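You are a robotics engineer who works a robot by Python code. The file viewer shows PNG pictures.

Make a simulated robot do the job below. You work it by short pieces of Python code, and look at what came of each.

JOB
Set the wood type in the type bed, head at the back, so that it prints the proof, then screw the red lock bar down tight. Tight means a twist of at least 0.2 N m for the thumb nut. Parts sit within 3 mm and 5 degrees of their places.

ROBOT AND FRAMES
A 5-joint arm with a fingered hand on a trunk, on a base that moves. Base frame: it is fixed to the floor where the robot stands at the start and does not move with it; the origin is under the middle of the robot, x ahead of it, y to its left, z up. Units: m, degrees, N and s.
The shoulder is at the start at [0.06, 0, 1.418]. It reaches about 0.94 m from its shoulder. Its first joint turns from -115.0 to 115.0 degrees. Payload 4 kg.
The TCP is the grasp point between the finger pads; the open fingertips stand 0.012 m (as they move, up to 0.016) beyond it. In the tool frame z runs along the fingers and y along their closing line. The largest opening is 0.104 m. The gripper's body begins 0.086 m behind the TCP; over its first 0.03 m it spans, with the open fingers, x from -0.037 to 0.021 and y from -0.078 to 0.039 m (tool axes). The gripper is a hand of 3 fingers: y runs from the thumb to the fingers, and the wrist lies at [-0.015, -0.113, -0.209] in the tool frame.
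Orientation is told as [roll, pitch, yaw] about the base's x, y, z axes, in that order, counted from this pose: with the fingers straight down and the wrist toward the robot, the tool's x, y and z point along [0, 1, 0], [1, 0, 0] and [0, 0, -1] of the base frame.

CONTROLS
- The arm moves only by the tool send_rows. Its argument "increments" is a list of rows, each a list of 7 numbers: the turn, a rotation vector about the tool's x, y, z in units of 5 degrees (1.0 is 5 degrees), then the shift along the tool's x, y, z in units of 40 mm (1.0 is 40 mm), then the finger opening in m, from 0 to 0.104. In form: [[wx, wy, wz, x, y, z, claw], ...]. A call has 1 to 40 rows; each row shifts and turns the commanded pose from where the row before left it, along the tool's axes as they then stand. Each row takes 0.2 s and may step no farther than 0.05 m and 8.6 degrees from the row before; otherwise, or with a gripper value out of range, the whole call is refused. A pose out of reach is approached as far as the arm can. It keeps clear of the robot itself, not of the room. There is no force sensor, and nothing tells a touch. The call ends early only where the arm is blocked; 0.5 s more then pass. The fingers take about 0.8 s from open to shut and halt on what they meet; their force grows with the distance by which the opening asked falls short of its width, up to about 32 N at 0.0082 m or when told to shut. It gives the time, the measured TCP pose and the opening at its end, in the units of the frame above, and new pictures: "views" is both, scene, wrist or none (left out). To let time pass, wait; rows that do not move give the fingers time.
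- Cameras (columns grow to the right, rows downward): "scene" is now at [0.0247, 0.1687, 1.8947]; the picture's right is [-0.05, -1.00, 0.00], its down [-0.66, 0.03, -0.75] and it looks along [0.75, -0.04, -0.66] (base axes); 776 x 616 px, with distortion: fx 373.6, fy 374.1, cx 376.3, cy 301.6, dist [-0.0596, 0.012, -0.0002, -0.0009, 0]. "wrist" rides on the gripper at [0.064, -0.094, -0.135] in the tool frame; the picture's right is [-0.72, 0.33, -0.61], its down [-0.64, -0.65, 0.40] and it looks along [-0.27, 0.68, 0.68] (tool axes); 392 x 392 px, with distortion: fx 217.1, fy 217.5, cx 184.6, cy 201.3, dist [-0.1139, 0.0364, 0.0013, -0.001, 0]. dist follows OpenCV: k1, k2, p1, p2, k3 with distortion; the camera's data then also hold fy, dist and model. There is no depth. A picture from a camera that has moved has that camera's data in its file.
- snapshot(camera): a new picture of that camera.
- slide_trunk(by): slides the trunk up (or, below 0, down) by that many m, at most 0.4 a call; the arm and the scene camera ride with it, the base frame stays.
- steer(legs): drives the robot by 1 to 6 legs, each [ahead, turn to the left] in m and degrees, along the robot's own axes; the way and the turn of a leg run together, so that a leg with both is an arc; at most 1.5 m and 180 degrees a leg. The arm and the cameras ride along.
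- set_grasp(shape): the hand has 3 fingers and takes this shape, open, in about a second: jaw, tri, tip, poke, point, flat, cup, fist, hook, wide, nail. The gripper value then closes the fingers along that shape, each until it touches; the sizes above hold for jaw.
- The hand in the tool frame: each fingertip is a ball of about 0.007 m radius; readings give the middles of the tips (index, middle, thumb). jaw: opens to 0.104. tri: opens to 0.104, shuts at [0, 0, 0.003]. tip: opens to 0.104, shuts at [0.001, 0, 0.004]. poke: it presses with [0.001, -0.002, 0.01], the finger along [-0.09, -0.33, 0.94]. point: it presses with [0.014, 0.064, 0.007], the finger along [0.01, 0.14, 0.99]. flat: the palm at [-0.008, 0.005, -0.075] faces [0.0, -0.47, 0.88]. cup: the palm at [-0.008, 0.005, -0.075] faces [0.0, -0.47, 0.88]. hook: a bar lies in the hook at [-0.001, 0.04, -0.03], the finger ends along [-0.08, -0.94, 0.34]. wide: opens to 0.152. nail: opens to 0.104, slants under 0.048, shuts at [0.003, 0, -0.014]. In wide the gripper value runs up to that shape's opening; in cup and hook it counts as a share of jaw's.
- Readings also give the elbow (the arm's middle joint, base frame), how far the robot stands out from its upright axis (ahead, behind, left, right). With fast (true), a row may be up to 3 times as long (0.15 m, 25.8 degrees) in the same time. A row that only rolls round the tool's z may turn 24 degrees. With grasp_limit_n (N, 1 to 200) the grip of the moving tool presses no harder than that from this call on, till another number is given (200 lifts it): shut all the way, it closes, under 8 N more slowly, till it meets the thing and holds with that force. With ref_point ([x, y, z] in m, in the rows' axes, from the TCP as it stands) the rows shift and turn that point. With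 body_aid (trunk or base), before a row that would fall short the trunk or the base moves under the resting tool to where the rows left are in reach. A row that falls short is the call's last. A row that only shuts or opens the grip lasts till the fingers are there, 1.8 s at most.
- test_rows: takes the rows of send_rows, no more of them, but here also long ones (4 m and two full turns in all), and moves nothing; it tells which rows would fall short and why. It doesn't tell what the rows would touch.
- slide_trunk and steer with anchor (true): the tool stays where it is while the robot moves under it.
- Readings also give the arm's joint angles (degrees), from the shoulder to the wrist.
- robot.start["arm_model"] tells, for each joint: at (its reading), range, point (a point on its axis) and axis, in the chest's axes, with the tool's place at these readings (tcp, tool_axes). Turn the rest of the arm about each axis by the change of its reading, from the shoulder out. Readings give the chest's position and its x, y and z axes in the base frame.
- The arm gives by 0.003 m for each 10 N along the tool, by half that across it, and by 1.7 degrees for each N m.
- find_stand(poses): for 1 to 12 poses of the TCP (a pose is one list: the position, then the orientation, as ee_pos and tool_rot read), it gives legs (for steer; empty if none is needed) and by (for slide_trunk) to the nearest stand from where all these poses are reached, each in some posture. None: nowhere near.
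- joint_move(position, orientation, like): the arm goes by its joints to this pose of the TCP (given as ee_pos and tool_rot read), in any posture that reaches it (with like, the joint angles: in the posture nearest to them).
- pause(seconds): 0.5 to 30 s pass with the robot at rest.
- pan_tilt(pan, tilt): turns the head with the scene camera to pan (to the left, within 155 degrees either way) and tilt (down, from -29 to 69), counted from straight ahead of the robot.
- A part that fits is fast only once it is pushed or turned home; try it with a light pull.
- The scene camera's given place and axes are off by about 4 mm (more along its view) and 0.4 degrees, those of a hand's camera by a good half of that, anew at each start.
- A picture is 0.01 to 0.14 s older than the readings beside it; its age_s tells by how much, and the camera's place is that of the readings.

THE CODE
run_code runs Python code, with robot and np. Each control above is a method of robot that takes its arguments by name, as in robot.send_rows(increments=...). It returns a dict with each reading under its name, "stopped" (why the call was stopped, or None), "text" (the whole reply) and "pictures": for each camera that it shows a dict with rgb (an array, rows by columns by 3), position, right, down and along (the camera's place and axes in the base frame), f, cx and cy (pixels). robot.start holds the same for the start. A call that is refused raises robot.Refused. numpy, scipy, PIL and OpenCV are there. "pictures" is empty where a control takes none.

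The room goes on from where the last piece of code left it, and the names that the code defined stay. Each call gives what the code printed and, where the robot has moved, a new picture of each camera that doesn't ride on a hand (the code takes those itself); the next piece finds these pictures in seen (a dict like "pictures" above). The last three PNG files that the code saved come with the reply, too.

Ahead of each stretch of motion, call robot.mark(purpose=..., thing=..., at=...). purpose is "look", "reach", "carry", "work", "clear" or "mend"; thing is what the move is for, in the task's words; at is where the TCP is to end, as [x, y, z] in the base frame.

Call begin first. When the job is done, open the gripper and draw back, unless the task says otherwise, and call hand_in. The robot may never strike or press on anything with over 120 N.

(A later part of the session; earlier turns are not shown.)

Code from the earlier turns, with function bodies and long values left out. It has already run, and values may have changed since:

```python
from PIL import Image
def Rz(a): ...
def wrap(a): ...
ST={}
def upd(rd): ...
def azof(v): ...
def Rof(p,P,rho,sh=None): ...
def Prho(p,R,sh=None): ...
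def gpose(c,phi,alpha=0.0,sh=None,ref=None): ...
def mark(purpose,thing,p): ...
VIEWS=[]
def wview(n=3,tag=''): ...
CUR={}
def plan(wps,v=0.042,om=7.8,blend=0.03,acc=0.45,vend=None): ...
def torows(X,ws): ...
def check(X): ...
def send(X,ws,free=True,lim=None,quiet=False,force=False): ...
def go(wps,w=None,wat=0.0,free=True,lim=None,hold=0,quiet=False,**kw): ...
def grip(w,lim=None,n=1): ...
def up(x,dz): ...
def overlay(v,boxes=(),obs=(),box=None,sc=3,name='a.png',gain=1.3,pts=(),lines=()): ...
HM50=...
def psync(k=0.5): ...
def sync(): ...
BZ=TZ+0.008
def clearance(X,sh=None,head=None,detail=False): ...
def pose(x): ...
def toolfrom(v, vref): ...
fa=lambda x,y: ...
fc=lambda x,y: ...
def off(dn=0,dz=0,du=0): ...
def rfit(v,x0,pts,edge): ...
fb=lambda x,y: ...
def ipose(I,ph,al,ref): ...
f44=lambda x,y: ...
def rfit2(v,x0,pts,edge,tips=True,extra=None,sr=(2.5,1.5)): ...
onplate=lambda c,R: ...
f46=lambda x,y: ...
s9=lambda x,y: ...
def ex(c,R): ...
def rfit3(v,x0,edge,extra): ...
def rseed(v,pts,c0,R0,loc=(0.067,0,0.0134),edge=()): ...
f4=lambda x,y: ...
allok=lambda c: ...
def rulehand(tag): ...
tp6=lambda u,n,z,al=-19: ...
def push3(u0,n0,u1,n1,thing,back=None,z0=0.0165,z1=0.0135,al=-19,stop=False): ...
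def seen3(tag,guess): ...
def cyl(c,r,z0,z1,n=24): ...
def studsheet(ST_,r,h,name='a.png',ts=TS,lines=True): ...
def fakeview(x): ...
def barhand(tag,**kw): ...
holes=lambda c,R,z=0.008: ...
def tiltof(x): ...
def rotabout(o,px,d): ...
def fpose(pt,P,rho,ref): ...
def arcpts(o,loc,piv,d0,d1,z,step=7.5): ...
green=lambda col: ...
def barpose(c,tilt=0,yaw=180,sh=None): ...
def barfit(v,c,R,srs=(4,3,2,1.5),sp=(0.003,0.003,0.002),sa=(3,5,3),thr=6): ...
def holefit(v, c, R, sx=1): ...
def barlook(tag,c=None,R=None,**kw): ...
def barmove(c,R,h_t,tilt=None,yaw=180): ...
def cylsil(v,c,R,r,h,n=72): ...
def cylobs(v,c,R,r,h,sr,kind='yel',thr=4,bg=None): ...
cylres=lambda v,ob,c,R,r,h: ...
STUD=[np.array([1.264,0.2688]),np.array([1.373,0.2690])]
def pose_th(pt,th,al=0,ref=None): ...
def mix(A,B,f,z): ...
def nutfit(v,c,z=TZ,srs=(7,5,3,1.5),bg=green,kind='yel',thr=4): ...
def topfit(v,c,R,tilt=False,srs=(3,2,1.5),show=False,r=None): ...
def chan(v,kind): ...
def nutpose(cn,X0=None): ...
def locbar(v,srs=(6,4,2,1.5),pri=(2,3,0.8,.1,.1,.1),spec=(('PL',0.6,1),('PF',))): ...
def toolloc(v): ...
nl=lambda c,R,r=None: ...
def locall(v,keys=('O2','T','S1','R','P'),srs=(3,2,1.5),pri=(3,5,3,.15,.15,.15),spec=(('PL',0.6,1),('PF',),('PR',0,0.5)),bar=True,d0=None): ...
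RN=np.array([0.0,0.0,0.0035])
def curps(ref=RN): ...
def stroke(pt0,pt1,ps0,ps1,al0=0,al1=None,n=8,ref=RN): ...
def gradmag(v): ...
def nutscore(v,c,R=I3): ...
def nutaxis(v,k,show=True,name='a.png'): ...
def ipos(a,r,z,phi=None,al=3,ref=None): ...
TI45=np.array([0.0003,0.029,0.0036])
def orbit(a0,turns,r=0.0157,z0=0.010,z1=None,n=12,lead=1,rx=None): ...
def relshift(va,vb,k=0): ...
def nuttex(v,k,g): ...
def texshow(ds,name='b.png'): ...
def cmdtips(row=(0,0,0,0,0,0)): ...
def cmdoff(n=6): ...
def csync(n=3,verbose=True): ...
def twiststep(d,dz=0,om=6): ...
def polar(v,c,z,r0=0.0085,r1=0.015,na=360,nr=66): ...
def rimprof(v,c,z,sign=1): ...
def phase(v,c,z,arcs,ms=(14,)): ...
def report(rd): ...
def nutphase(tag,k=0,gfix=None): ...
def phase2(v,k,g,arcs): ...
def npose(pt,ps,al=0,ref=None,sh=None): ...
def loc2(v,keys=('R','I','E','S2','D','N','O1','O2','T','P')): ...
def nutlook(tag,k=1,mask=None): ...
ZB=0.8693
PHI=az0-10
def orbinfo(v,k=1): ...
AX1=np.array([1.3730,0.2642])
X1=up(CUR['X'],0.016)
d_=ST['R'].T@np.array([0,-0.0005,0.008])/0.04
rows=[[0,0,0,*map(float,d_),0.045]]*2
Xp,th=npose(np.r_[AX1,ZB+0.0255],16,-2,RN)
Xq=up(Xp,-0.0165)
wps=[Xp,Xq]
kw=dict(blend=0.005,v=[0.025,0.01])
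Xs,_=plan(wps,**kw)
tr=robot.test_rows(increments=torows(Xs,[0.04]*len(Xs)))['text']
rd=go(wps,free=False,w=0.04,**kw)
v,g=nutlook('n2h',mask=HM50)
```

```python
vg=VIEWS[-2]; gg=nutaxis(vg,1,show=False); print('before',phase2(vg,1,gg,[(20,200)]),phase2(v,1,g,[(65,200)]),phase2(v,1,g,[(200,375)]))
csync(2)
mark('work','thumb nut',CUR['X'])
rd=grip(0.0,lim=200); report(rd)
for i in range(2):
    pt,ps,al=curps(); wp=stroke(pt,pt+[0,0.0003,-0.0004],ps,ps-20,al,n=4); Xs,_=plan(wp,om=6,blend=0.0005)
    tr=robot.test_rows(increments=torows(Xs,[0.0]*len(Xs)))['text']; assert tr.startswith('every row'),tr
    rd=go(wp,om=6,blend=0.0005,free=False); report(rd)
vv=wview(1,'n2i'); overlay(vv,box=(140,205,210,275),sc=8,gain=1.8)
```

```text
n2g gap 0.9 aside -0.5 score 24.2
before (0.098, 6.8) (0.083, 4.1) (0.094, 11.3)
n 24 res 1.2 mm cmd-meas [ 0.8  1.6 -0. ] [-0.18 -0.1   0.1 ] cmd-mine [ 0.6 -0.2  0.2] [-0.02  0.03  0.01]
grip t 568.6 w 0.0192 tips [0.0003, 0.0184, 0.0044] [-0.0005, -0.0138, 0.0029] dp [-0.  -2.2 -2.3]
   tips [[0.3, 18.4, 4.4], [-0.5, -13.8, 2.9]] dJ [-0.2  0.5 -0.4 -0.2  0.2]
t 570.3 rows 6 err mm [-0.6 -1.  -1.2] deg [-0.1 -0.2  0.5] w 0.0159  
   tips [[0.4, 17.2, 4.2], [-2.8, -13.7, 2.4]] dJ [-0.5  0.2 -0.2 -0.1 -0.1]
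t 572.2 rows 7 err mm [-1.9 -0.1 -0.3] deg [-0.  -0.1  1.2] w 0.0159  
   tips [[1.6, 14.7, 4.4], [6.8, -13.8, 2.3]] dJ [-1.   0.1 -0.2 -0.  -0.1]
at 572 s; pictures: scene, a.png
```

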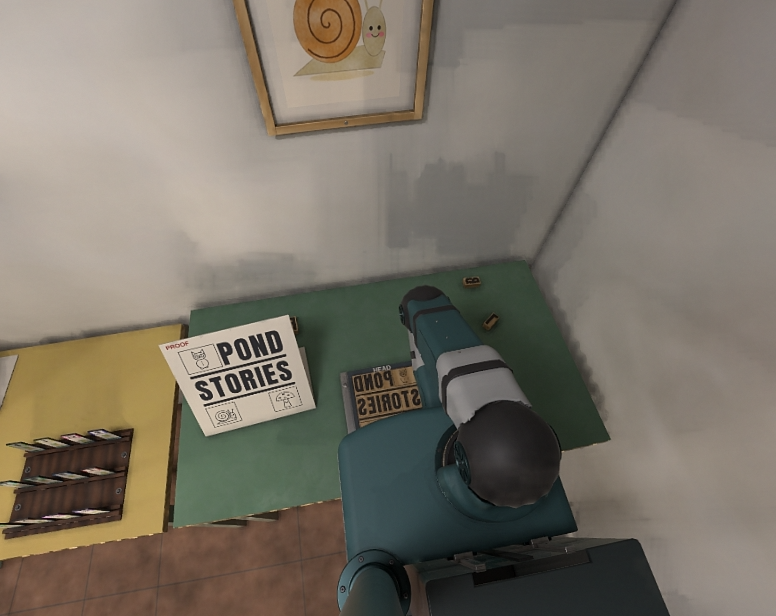

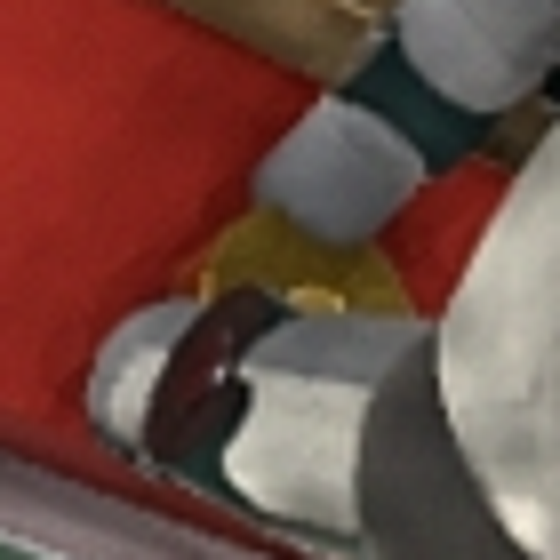

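```python
pt,ps,al=curps(); print(ps); wp=stroke(pt,pt+[0,0,0],ps,ps-14,al,n=4); Xs,_=plan(wp,om=6,blend=0.0005)
tr=robot.test_rows(increments=torows(Xs,[0.0]*len(Xs)))['text']; assert tr.startswith('every row'),tr
rd=go(wp,om=6,blend=0.0005,free=False); report(rd)
vv=wview(1,'n2j'); overlay(vv,box=(140,205,210,275),sc=8,gain=1.8,name='b.png')
rd=send(np.array([CUR['X']]*2),[0.038]*2,free=False); report(rd)
v,g=nutlook('n2k',mask=HM50); print(phase2(v,1,g,[(15,310)]),phase2(v,1,g,[(15,170)]),phase2(v,1,g,[(170,310)]))
```

```text
-23.549420390992225
t 573.5 rows 5 err mm [-3.2  1.3  0.1] deg [ 0.2 -0.1  2.9] w 0.0154  
   tips [[1.6, 14.7, 4.4], [3.5, -14.7, 2.1]] dJ [-2.9 -0.4 -0.1  0.3  0.2]
t 574.8 rows 2 err mm [-0.1 -0.3  0.3] deg [-0.1  0.1 -0.4] w 0.0379  
   tips [[0.2, 26.1, 4.2], [0.7, -26.8, 3.2]] dJ [0.3 0.  0.  0.1 0.2]
view shift [-0.4   3.84 -0.75 -0.02 -0.01  0.04] 81
view shift [-0.26  3.81  0.3  -0.16 -0.09  0.11] sd [0.44 0.2  0.43 0.09 0.1  0.07] 79 [('R', 199), ('I', 104), ('E', 138), ('S2', 154), ('D', 183), ('N', 178), ('O1', 174), ('O2', 187), ('T', 112), ('P', 99), ('PL', 10), ('PF', 24)]
n2k gap 1.1 aside 0.2 score 29.7
tips [array([11.1, 22.6,  8.8]), array([-11.7, -25.2,   8.3])] [[0.0002, 0.0261, 0.0042], [0.0007, -0.0268, 0.0032]]
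(0.07, 12.2) (0.087, 12.7) (0.048, 11.1)
at 575 s; pictures: scene, b.png, a.png
```

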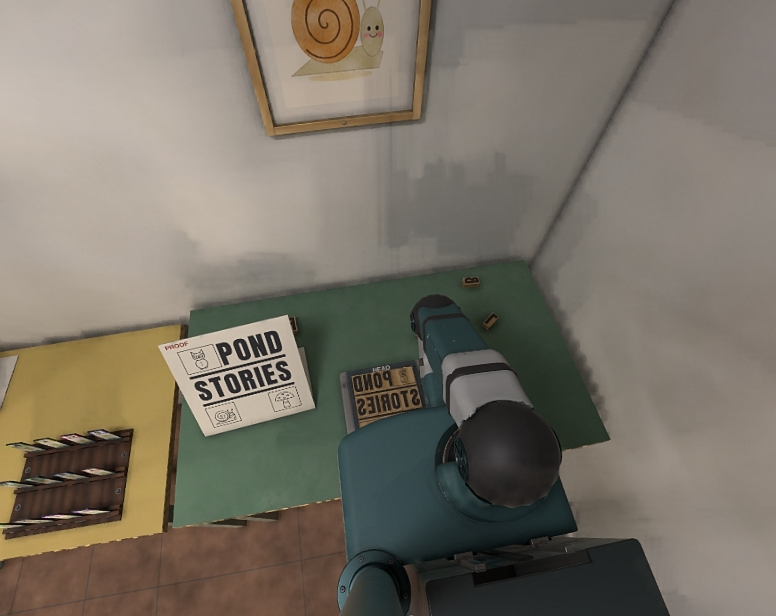

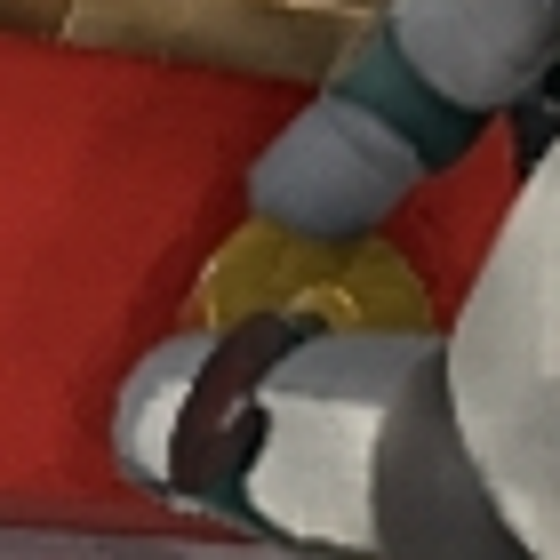

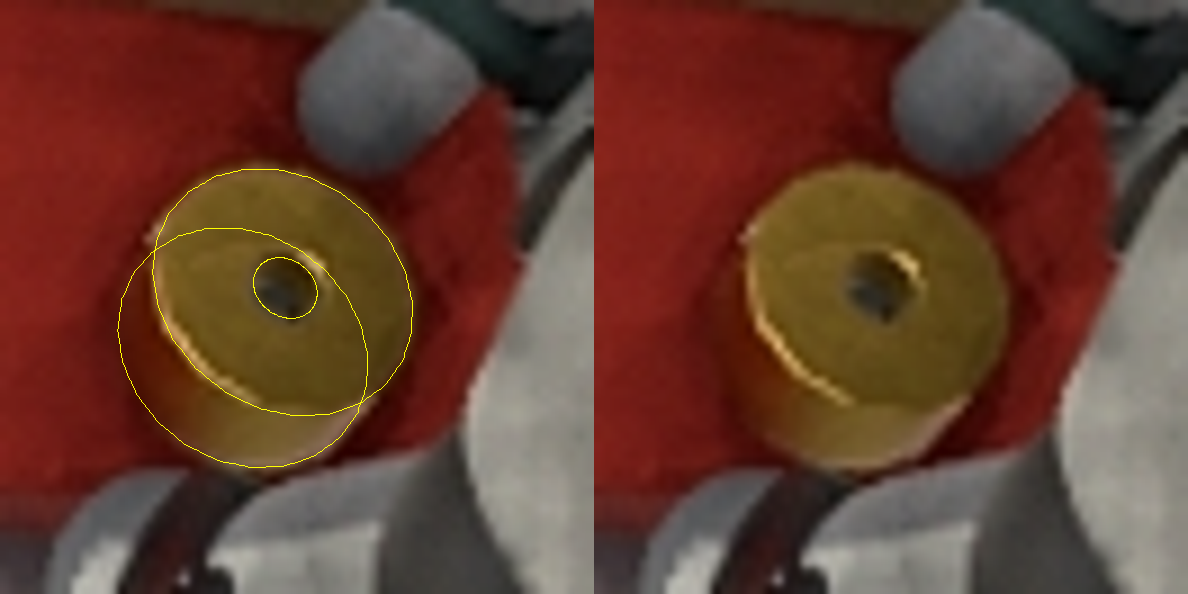

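```python
csync(2); pt,ps,al=curps(); print(pt,ps,al)
P1=np.r_[1.3732,0.2650,ZB+0.0092]
wp=stroke(pt,P1,ps,13,al,-2,n=6); Xs,_=plan(wp,om=8.2,blend=0.0005)
tr=robot.test_rows(increments=torows(Xs,[0.038]*len(Xs)))['text']; assert tr.startswith('every row'),tr
rd=go(wp,om=8.2,blend=0.0005,free=False); report(rd)
v,g=nutlook('n2l',mask=HM50); print(phase2(v,1,g,[(65,375)]),phase2(v,1,g,[(65,200)]),phase2(v,1,g,[(200,375)]))
```

```text
n 24 res 0.9 mm cmd-meas [-0.2 -0.1 -0.1] [ 0.08 -0.11  0.03] cmd-mine [-0.4 -0.4  0.3] [ 0.02 -0.03 -0.33]
[1.3732 0.2642 0.8779] -38.239013145619765 -2.0227848174228926
t 577.0 rows 10 err mm [-1.3  1.2 -0.7] deg [ 0.1  0.1 -0.2] w 0.0378  
   tips [[0.2, 26.1, 4.2], [0.7, -26.8, 3.2]] dJ [ 0.1  0.1 -0.3  0.2  0.1]
view shift [ 0.86  3.83  0.16  0.04 -0.01  0.11] 120
view shift [ 0.72  3.79 -0.06  0.14 -0.07  0.24] sd [0.5  0.19 0.34 0.07 0.09 0.07] 119 [('R', 200), ('I', 108), ('E', 137), ('S2', 145), ('D', 162), ('N', 170), ('O1', 162), ('PL', 51), ('PF', 53), ('PR', 16)]
n2l gap 1.2 aside -0.3 score 30.3
tips [array([-12.3,  24.8,   8.8]), array([ 10.3, -23. ,   7.6])] [[0.0002, 0.0261, 0.0042], [0.0007, -0.0268, 0.0032]]
(0.09, 9.9) (0.084, 9.5) (0.096, 10.2)
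at 577 s; pictures: scene, a.png
```

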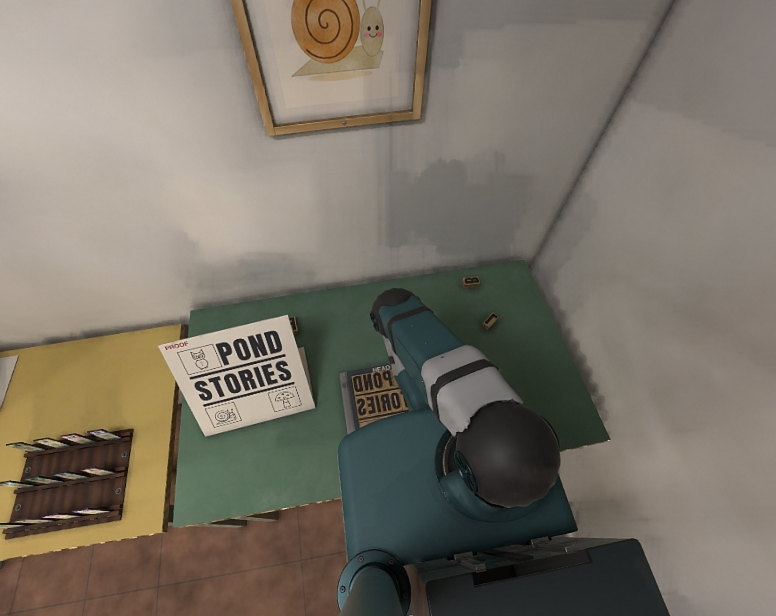

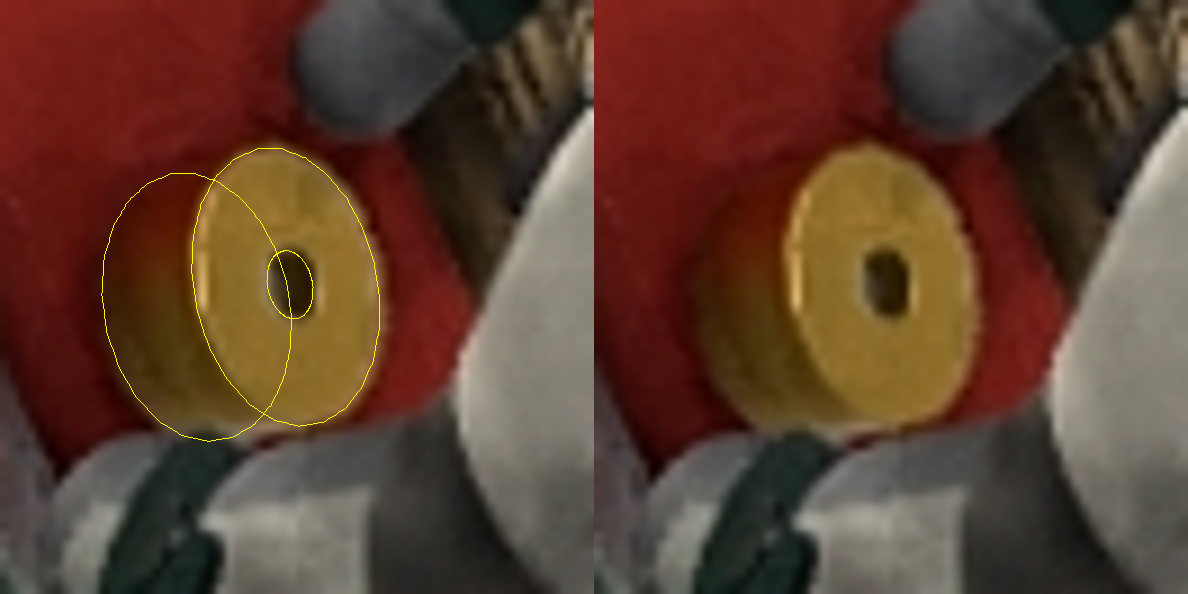

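```python
mark('work','thumb nut',CUR['X'])
rd=grip(0.0,lim=200); report(rd); L=[]
for d_ in (22,18):
    pt,ps,al=curps(); wp=stroke(pt,pt+[0,0,-0.0002],ps,ps-d_,al,n=4); Xs,_=plan(wp,om=6,blend=0.0005)
    tr=robot.test_rows(increments=torows(Xs,[0.0]*len(Xs)))['text']; assert tr.startswith('every row'),tr
    rd=go(wp,om=6,blend=0.0005,free=False); report(rd); print('   chest',rd['chest position'],rd['chest axes'][0]); L.append(wview(1,'n2m'))
o=Image.new('RGB',(980,490))
for i,vv in enumerate(L): o.paste(overlay(vv,box=(140,205,210,275),sc=7,gain=1.8,name=None),(490*i,0))
o.save('b.png')
mark('clear','thumb nut',CUR['X'])
rd=send(np.array([CUR['X']]*2),[0.040]*2,free=False); report(rd); print('   chest',rd['chest position'],rd['chest axes'][0])
v,g=nutlook('n2n',mask=HM50); print(phase2(v,1,g,[(25,320)]),phase2(v,1,g,[(25,170)]),phase2(v,1,g,[(170,320)]))
```

```text
grip t 578.5 w 0.0157 tips [0.0002, 0.015, 0.0037] [0.0018, -0.0175, 0.0028] dp [-0.9  1.4 -1. ]
   tips [[0.2, 15.0, 3.7], [1.8, -17.5, 2.8]] dJ [ 0.4  0.  -0.3  0.2  0.2]
t 580.3 rows 7 err mm [-1.3  0.5 -1. ] deg [ 0.  -0.2  0.5] w 0.0141  
   tips [[0.9, 14.3, 4.1], [-3.2, -16.2, 1.5]] dJ [-0.1  0.1 -0.1 -0.2 -0.2]
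   chest [1.198, -0.7229, 1.4196] [0.6016, 0.7988, -0.0002]
t 581.8 rows 6 err mm [-2.2  0.9 -0.6] deg [ 0.2 -0.1  0.5] w 0.0137  
   tips [[2.4, 14.3, 3.8], [-8.6, -15.0, 0.2]] dJ [-0.4  0.  -0.  -0.   0.1]
   chest [1.1984, -0.7229, 1.4196] [0.6017, 0.7987, -0.0004]
t 583.0 rows 2 err mm [-0.7 -0.2 -0.2] deg [-0.1 -0.  -0.1] w 0.0422  
   tips [[0.1, 28.0, 4.1], [0.0, -27.7, 2.1]] dJ [ 0.2 -0.   0.1  0.  -0. ]
   chest [1.1993, -0.7221, 1.4191] [0.6018, 0.7986, 0.0]
view shift [-0.19  4.51 -0.64  0.03  0.02  0.09] 101
view shift [ 0.47  3.75  1.22 -0.04 -0.11  0.15] sd [0.43 0.18 0.41 0.09 0.09 0.07] 100 [('R', 198), ('I', 107), ('E', 138), ('S2', 155), ('D', 184), ('N', 178), ('O1', 172), ('O2', 187), ('T', 110), ('P', 99), ('PL', 30), ('PF', 26)]
n2n gap 1.6 aside 0.5 score 29.4
tips [array([ 6.6, 26.9, 10. ]), array([ -6.5, -27.3,  10.1])] [[0.0001, 0.028, 0.0041], [0.0, -0.0277, 0.0021]]
(0.096, 9.6) (0.116, 11.0) (0.095, 7.0)
at 583 s; pictures: scene, b.png, a.png
```

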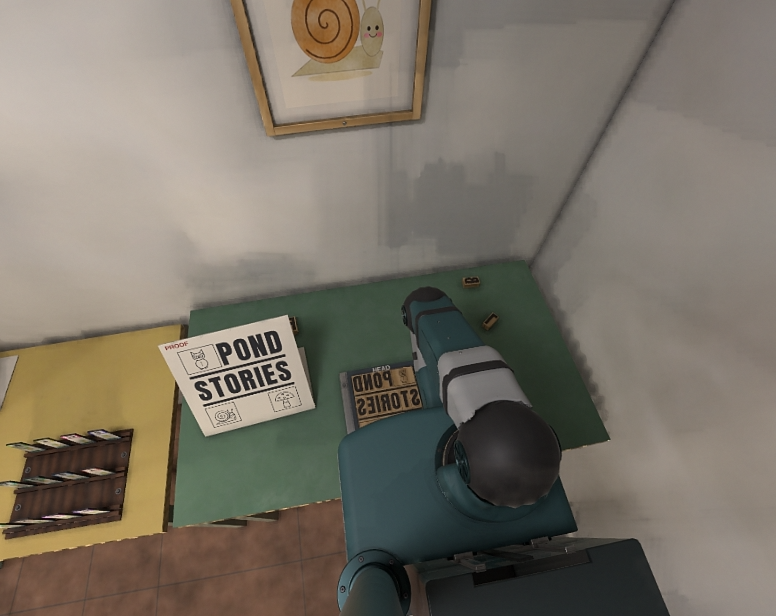

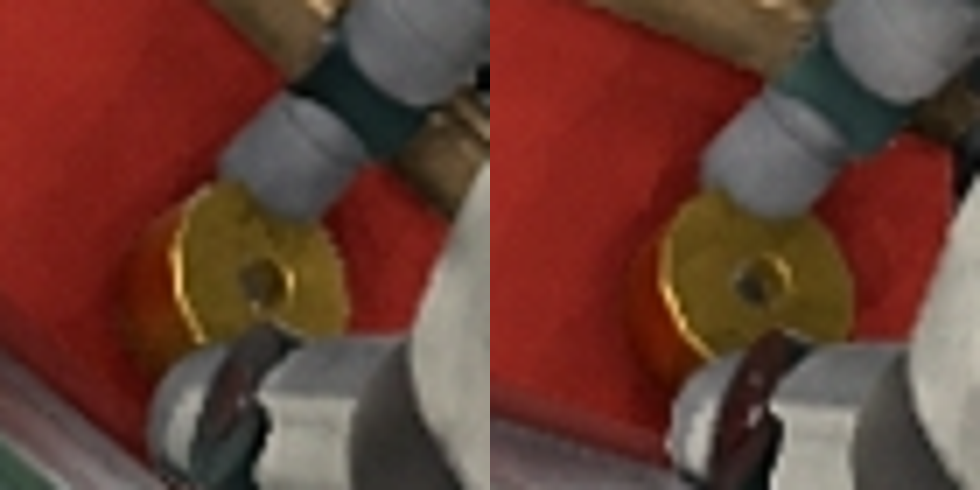

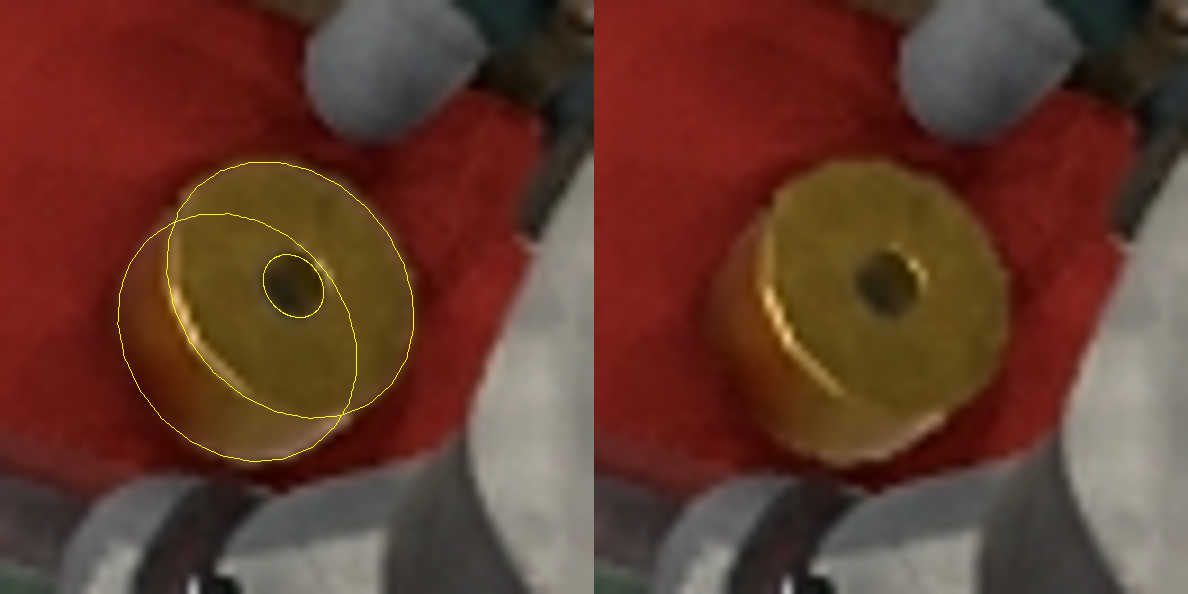

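```python
csync(2); pt,ps,al=curps(); ph0=azof(CUR['R'][:,1]); AXS=np.array([1.3729,0.2645]); ZB=0.8693; print(ph0,PHI)
a1=PHI-97
wp=[ipos(ph0+(a1-ph0)*f,0.0275-0.0065*f,0.0092,ph0+(PHI-ph0)*f,al+(3-al)*f) for f in np.linspace(0,1,7)[1:]]+[ipos(a1,0.0165,0.009)]
kw=dict(v=0.012,om=6,blend=0.002); Xs,_=plan(wp,**kw)
tr=robot.test_rows(increments=torows(Xs,[0.045]*len(Xs)))['text']; assert tr.startswith('every row'),tr
mark('work','thumb nut',wp[-1])
rd=go(wp,free=False,w=0.045,lim=200,**kw); report(rd)
def pushinfo(tag,k=1):
    v=wview(1,tag); v['mask']=HM50; loc2(v); pt,Rt=toolloc(v); I=pt+Rt@v['tips'][0]-np.r_[STUD[k],BZ+0.0085]
    Rh=Rz(PHI); hx=lambda a:np.array([-(Rh.T@a)[0],(Rh.T@a)[1],a[2]])*1e3
    print('  index r %.1f dir %.0f z %.1f'%(np.hypot(*I[:2])*1e3,wrap(azof(I)-PHI),I[2]*1e3),'| hand (seen) - command, hand axes',hx(pt-CUR['p']-[0,0.0045,0]).round(1),'read',hx(ST['p']-CUR['p']).round(1),'w',ST['w'])
    return v
v=pushinfo('n2p0'); g=nutaxis(v,1); print(phase2(v,1,g,[(-40,220)]))
```

```text
n 24 res 1.3 mm cmd-meas [ 1.1  0.3 -0. ] [ 0.08 -0.   -0.01] cmd-mine [ 0.3  0.2 -0.2] [-0.02 -0.01 -0.12]
-14.177368481026734 2.2468538454870313
t 584.9 rows 7 err mm [-0.6 -1.1  0.5] deg [ 0.2  0.  -0.7] w 0.0461  
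   tips [[-1.3, 29.7, 3.8], [-1.6, -29.6, 1.9]] dJ [ 0.9  0.3 -0.  -0.4 -0.1]
view shift [1.14 5.33 0.24 0.03 0.05 0.05] 174
view shift [ 1.19  5.31  0.68 -0.03 -0.01  0.13] sd [0.42 0.16 0.3  0.06 0.09 0.05] 175 [('R', 199), ('I', 107), ('E', 139), ('S2', 160), ('D', 185), ('N', 177), ('O1', 173), ('O2', 187), ('T', 122), ('P', 98), ('PL', 51), ('PF', 49)]
  index r 18.4 dir -95 z 9.8 | hand (seen) - command, hand axes [-0.4 -0.2  1.1] read [ 0.6 -1.1  0.5] w 0.0461
n2p0 gap 1.1 aside -0.1 score 28.4
(0.105, 9.8)
at 585 s; pictures: scene, a.png
```

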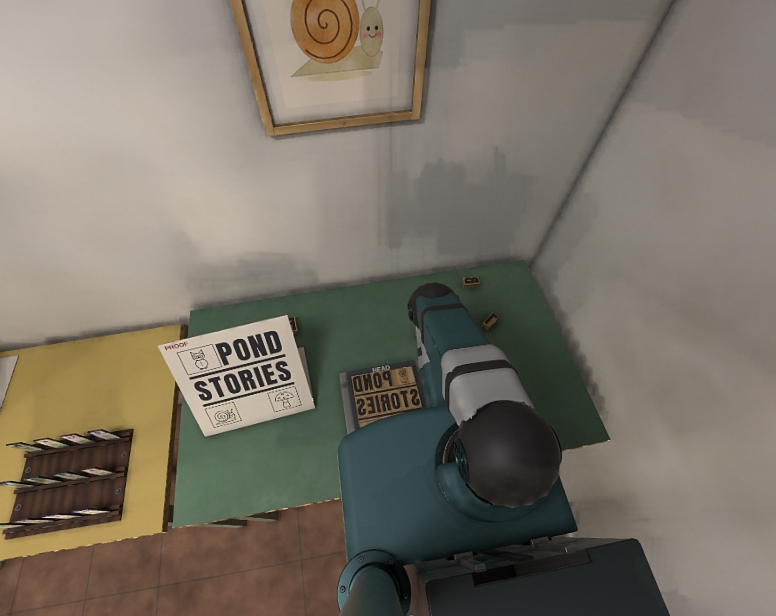

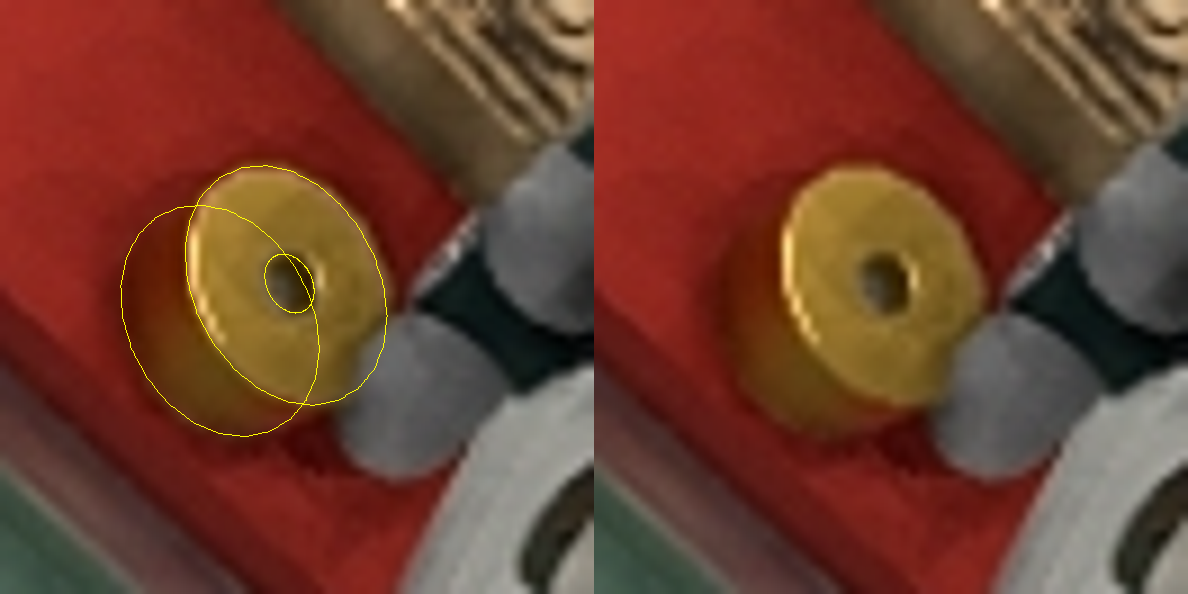

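```python
def ishift(dx,dy):
    I=CUR['p']+CUR['R']@TI45; return gpose(I+Rz(PHI)@np.array([-dx,dy,0]),PHI,3,ref=TI45)[0]
for n_,(dx,dy) in enumerate(((0.0055,-0.0035),(0.0025,-0.005))):
    Xs=np.array([ishift(dx*0.6,dy*0.35),ishift(dx,dy)])
    rd=send(Xs,[0.045]*2,free=False); report(rd); print('   chest',rd['chest position'])
    v=pushinfo('n2p%d'%(n_+1)); g=nutaxis(v,1,name='ab'[n_]+'.png'); print(phase2(v,1,g,[(-40,220)]))
```

```text
t 585.8 rows 2 err mm [2.6 0.7 1.3] deg [ 0.  -0.1 -2.7] w 0.05  
   tips [[-2.7, 33.5, 4.0], [-1.6, -29.6, 1.9]] dJ [ 3.1 -0.   0.2 -0.2 -0.5]
   chest [1.2007, -0.7239, 1.419]
view shift [0.39 3.79 0.07 0.02 0.01 0.1 ] 169
view shift [ 0.62  3.85  0.48 -0.05 -0.03  0.25] sd [0.42 0.17 0.31 0.06 0.09 0.05] 169 [('R', 199), ('I', 107), ('E', 137), ('S2', 156), ('D', 185), ('N', 178), ('O1', 173), ('O2', 187), ('T', 121), ('P', 97), ('PL', 51), ('PF', 49)]
  index r 17.2 dir -93 z 9.9 | hand (seen) - command, hand axes [-2.9  0.1  1.7] read [-2.6  0.6  1.3] w 0.05
n2p1 gap 1.0 aside 0.1 score 27.2
(0.126, 8.5)
t 586.7 rows 2 err mm [4.7 2.1 0.9] deg [ 0.1 -0.3 -3.6] w 0.0522  
   tips [[-1.4, 35.1, 3.8], [-1.6, -29.6, 1.9]] dJ [ 4.4 -0.3  0.1  0.  -0.8]
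   chest [1.2018, -0.7238, 1.419]
view shift [-0.08  5.43  0.19  0.01  0.03  0.05] 175
view shift [-0.07  5.35  0.61 -0.02 -0.03  0.11] sd [0.43 0.17 0.32 0.06 0.09 0.06] 173 [('R', 199), ('I', 108), ('E', 139), ('S2', 162), ('D', 183), ('N', 178), ('O1', 172), ('O2', 187), ('T', 124), ('P', 97), ('PL', 51), ('PF', 49)]
  index r 15.7 dir -96 z 9.8 | hand (seen) - command, hand axes [-4.7  2.9  1.5] read [-4.8  2.   0.9] w 0.0522
n2p2 gap 1.0 aside -0.1 score 28.2
(0.135, 9.2)
at 587 s; pictures: scene, a.png, b.png
```

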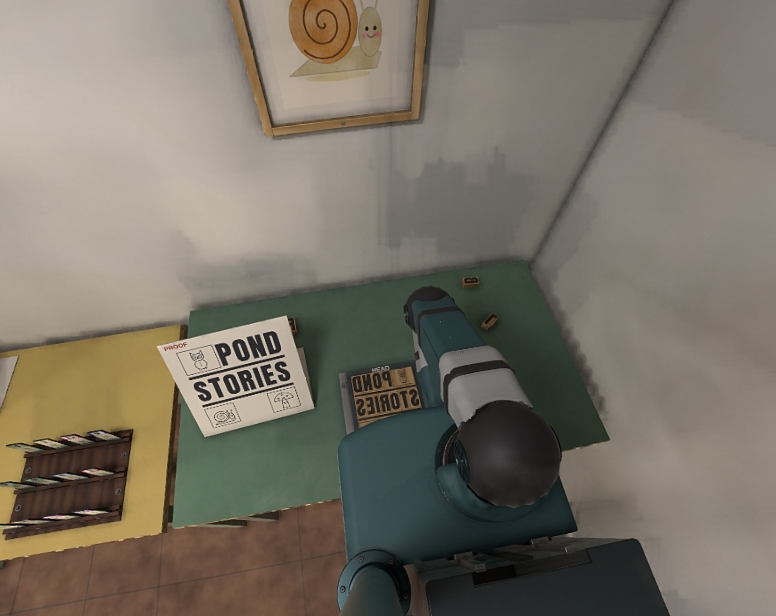

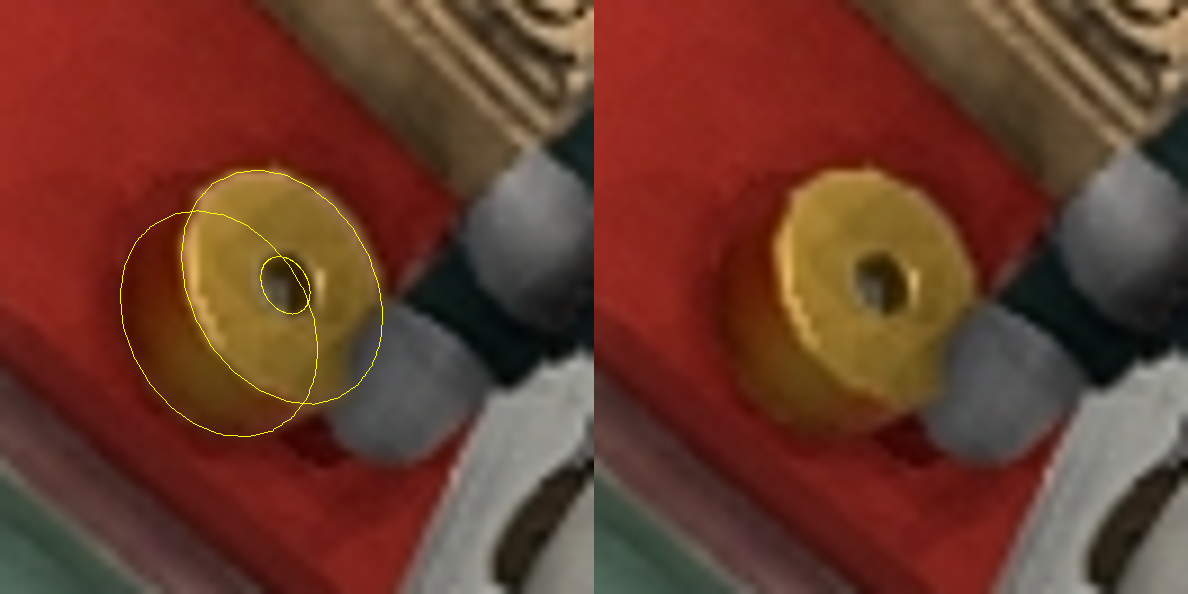

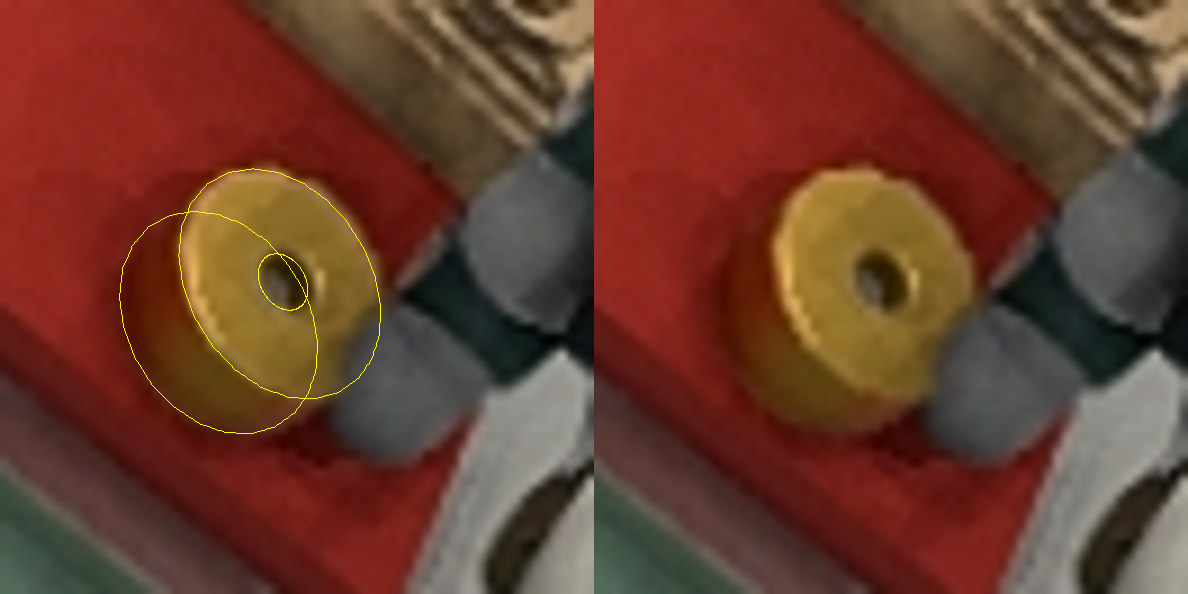

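```python
Xs=np.array([ishift(0.0012,-0.001),ishift(0.0018,-0.003)])
rd=send(Xs,[0.045]*2,free=False); report(rd); print('   chest',rd['chest position'])
v=pushinfo('n2p3'); g=nutaxis(v,1,name='b.png'); print(phase2(v,1,g,[(-40,220)]))
mark('clear','thumb nut',ishift(-0.017,0.004))
Xs=np.array([ishift(-0.004,0.0025),ishift(-0.009,0.005),ishift(-0.015,0.006),ishift(-0.017,0.006)])
rd=send(Xs,[0.045]*4,free=False); report(rd)
v=pushinfo('n2p4'); g=nutaxis(v,1); print(phase2(v,1,g,[(-60,230)])); overlay(v,sc=2.5,name='c.png')
```

```text
t 587.8 rows 2 err mm [7.  4.7 0.2] deg [ 0.5 -0.4 -4.7] w 0.0462  
   tips [[-3.1, 30.7, 3.8], [-1.6, -29.6, 1.9]] dJ [ 5.7 -0.2  0.2 -0.4 -1. ]
   chest [1.2023, -0.7242, 1.419]
view shift [-1.15  3.95  1.13  0.03  0.07  0.05] 169
view shift [-0.92  3.94  1.7  -0.05  0.06  0.11] sd [0.43 0.17 0.32 0.06 0.09 0.06] 168 [('R', 199), ('I', 108), ('E', 139), ('S2', 155), ('D', 186), ('N', 178), ('O1', 173), ('O2', 179), ('T', 116), ('P', 99), ('PL', 50), ('PF', 49)]
  index r 18.8 dir -116 z 10.4 | hand (seen) - command, hand axes [-6.   3.9  1.7] read [-7.2  4.5  0.2] w 0.0462
n2p3 gap 1.0 aside -0.1 score 27.6
(0.083, 9.0)
t 589.7 rows 4 err mm [ 0.1 -1.1  0.8] deg [-0.  -0.1  0.1] w 0.0435  
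   tips [[0.1, 28.5, 3.9], [-0.7, -31.2, 1.7]] dJ [ 0.1  0.4  0.1 -0.5 -0.1]
view shift [-0.14  4.09  0.1   0.03  0.06  0.09] 161
view shift [ 0.1   3.9   0.71 -0.01 -0.    0.2 ] sd [0.42 0.16 0.35 0.07 0.08 0.06] 159 [('R', 200), ('I', 108), ('E', 136), ('S2', 152), ('D', 182), ('N', 176), ('O1', 173), ('O2', 186), ('T', 119), ('P', 98), ('PL', 49), ('PF', 50)]
  index r 25.3 dir -112 z 10.0 | hand (seen) - command, hand axes [ 0.2 -1.5  1.5] read [-0.  -1.1  0.8] w 0.0435
n2p4 gap 1.4 aside 0.3 score 30.6
(0.103, 11.0)
at 590 s; pictures: scene, b.png, a.png, c.png
```

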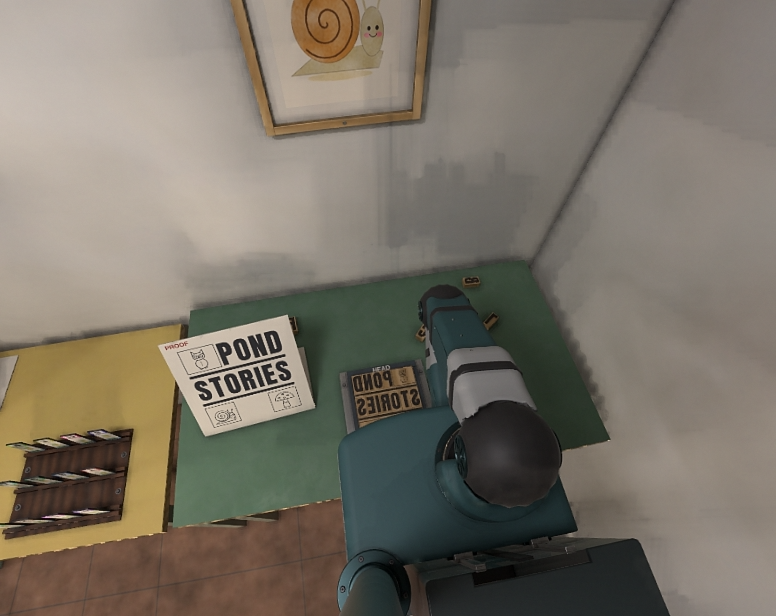

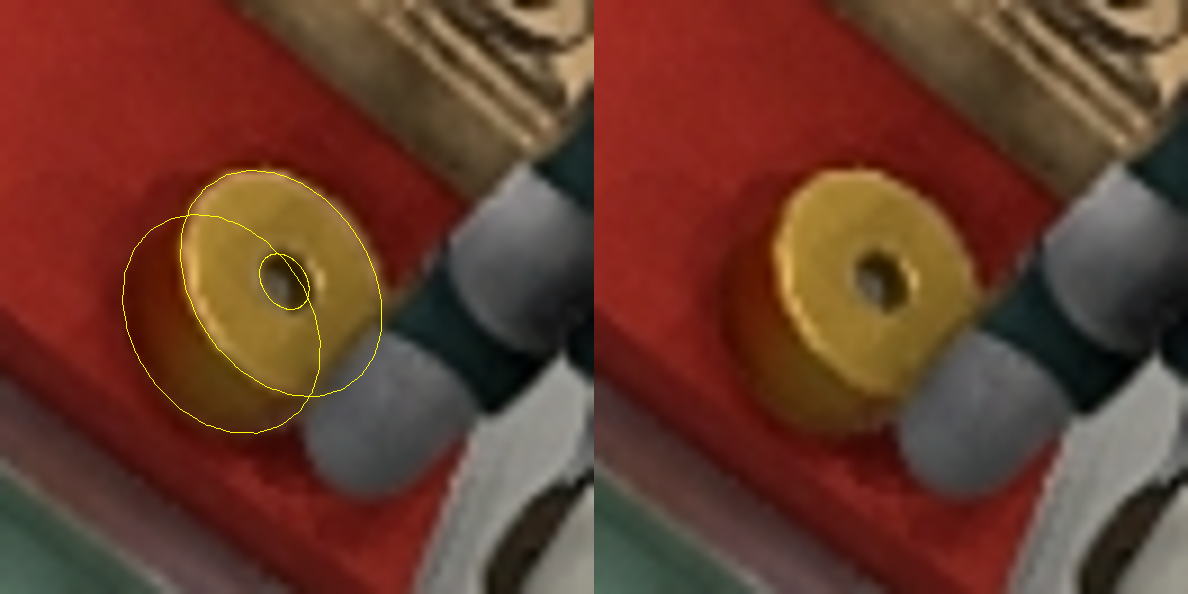

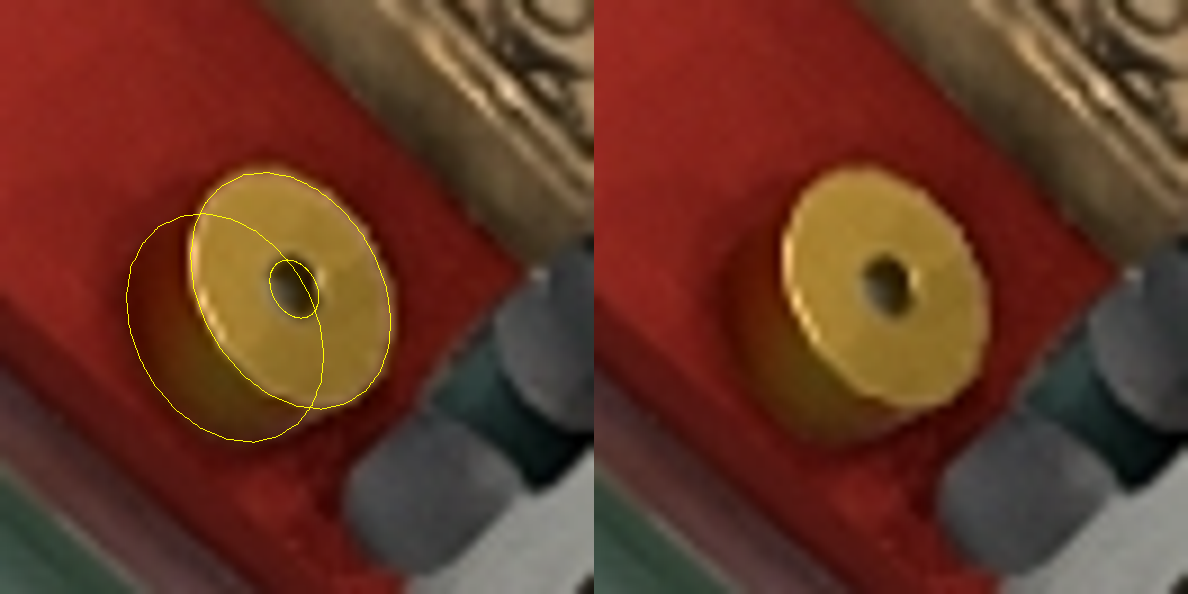

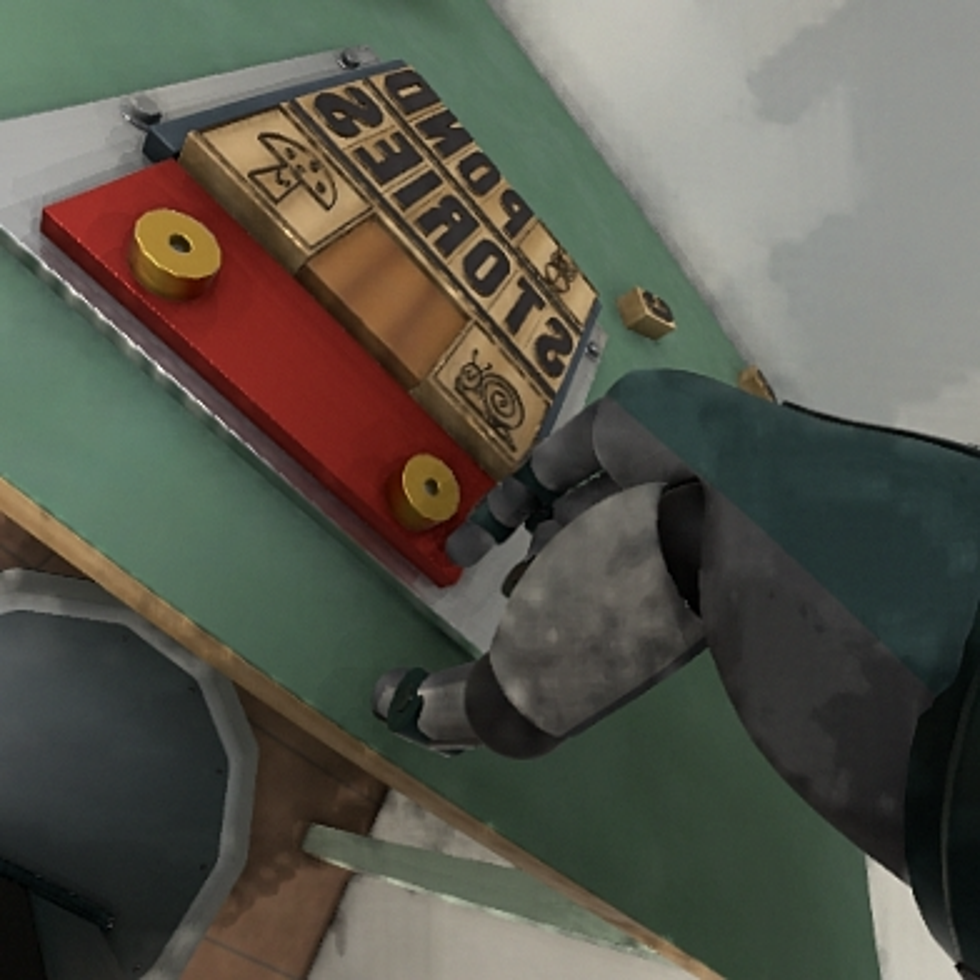

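```python
csync(2); X0=CUR['X'].copy()
print('left phase now',phase2(v,0,nutaxis(v,0,show=False),[(0,360)]))
AXS=np.array([1.2636,0.2643]); az0=azof(np.r_[AXS,0]-ST['sh']); PHI=az0-12; a1=PHI-92; print(az0)
wp=[up(X0,0.021),ipos(a1,0.030,0.029),ipos(a1,0.0225,0.0095),ipos(a1,0.0168,0.009)]
kw=dict(v=[0.015,0.035,0.012,0.006],om=7.8,blend=[0.008,0.012,0.003]); Xs,_=plan(wp,**kw); print(len(Xs),clearance(Xs),check(Xs)[1].any())
for x in Xs:
    R_=Rof(x[:3],x[3],x[4]); print([((x[:3]+R_@t-[*AXS,ZB])*1e3).round(0) for t in (TI45,np.array([0,-0.031,0.003]))])
tr=robot.test_rows(increments=torows(Xs,[0.045]*len(Xs)))['text']; print(tr[:200])
```

```text
n 24 res 1.0 mm cmd-meas [-0.5  0.7 -0.7] [0.02 0.06 0.07] cmd-mine [-0.4 -0.3  0. ] [0.02 0.   0.13]
n2p4 gap 1.1 aside 0.3 score 30.6
left phase now (0.104, 12.7)
50.5109735791973
11 {'table': 0.023, 'wall': 0.51, 'card': 0.189, 'rwall': 0.499} False
[array([133.,  -7.,  16.]), array([132., -67.,  20.])]
[array([130.,  -6.,  28.]), array([131., -66.,  32.])]
[array([118.,  -3.,  30.]), array([126., -63.,  34.])]
[array([102.,   0.,  30.]), array([117., -58.,  34.])]
[array([84.,  4., 30.]), array([106., -51.,  33.])]
[array([61.,  9., 29.]), array([ 91., -43.,  33.])]
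[array([39., 14., 29.]), array([ 74., -35.,  33.])]
[array([26., 17., 26.]), array([ 63., -31.,  30.])]
[array([20., 15., 17.]), array([ 58., -32.,  20.])]
[array([17., 13.,  9.]), array([ 55., -34.,  13.])]
[array([14., 10.,  9.]), array([ 51., -37.,  13.])]
every row is in reach
fingertips at the last pose, as now bent (base frame): [[1.204, -0.507, 0.878], [1.216, -0.536, 0.93], [1.208, -0.566, 0.883]]
at 590 s; pictures: scene
```

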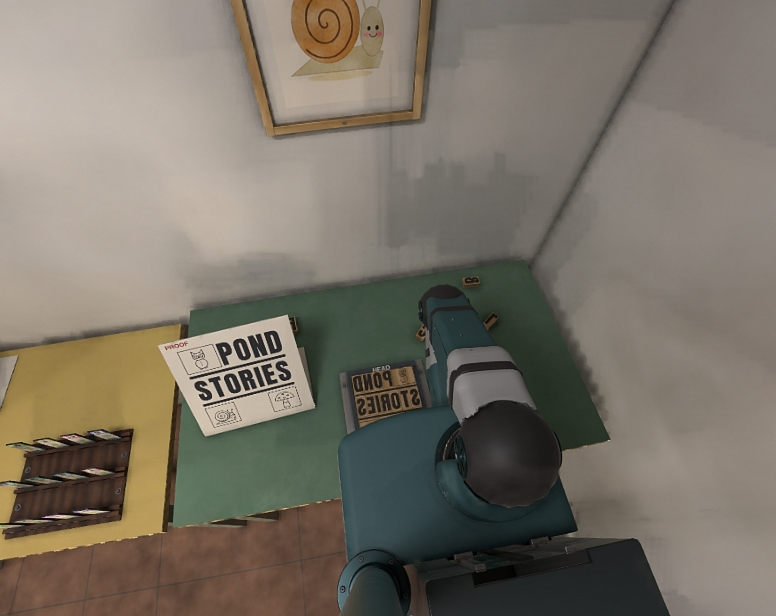

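```python
mark('reach','thumb nut',wp[-1])
rd=go(wp,free=False,**kw); report(rd)
v=pushinfo('n1v0',0); g=nutaxis(v,0); print(phase2(v,0,g,[(0,250)])); csync(2)
```

```text
t 592.4 rows 11 err mm [ 2.  -0.4  1.5] deg [-0.1  0.2 -0.2] w 0.0434  
   tips [[-0.9, 28.6, 4.1], [-0.7, -31.2, 1.7]] dJ [ 0.2  0.3  0.  -0.3  0.2]
view shift [-0.82  4.76 -1.25 -0.05  0.02  0.  ] 134
view shift [-0.81  4.8  -1.32 -0.05  0.02  0.  ] sd [0.57 0.38 0.37 0.14 0.12 0.09] 134 [('PL', 48), ('PF', 44), ('PR', 7)]
  index r 18.5 dir -95 z 8.4 | hand (seen) - command, hand axes [-0.7 -0.9  0.1] read [-1.3 -1.6  1.5] w 0.0434
n1v0 gap 1.4 aside -0.4 score 29.0
(0.092, 13.4)
n 24 res 1.1 mm cmd-meas [-2.1 -0.1 -1.4] [ 0.05 -0.22  0.06] cmd-mine [-0.2 -0.5  0. ] [-0.    0.01 -0.18]
at 592 s; pictures: scene, a.png
```

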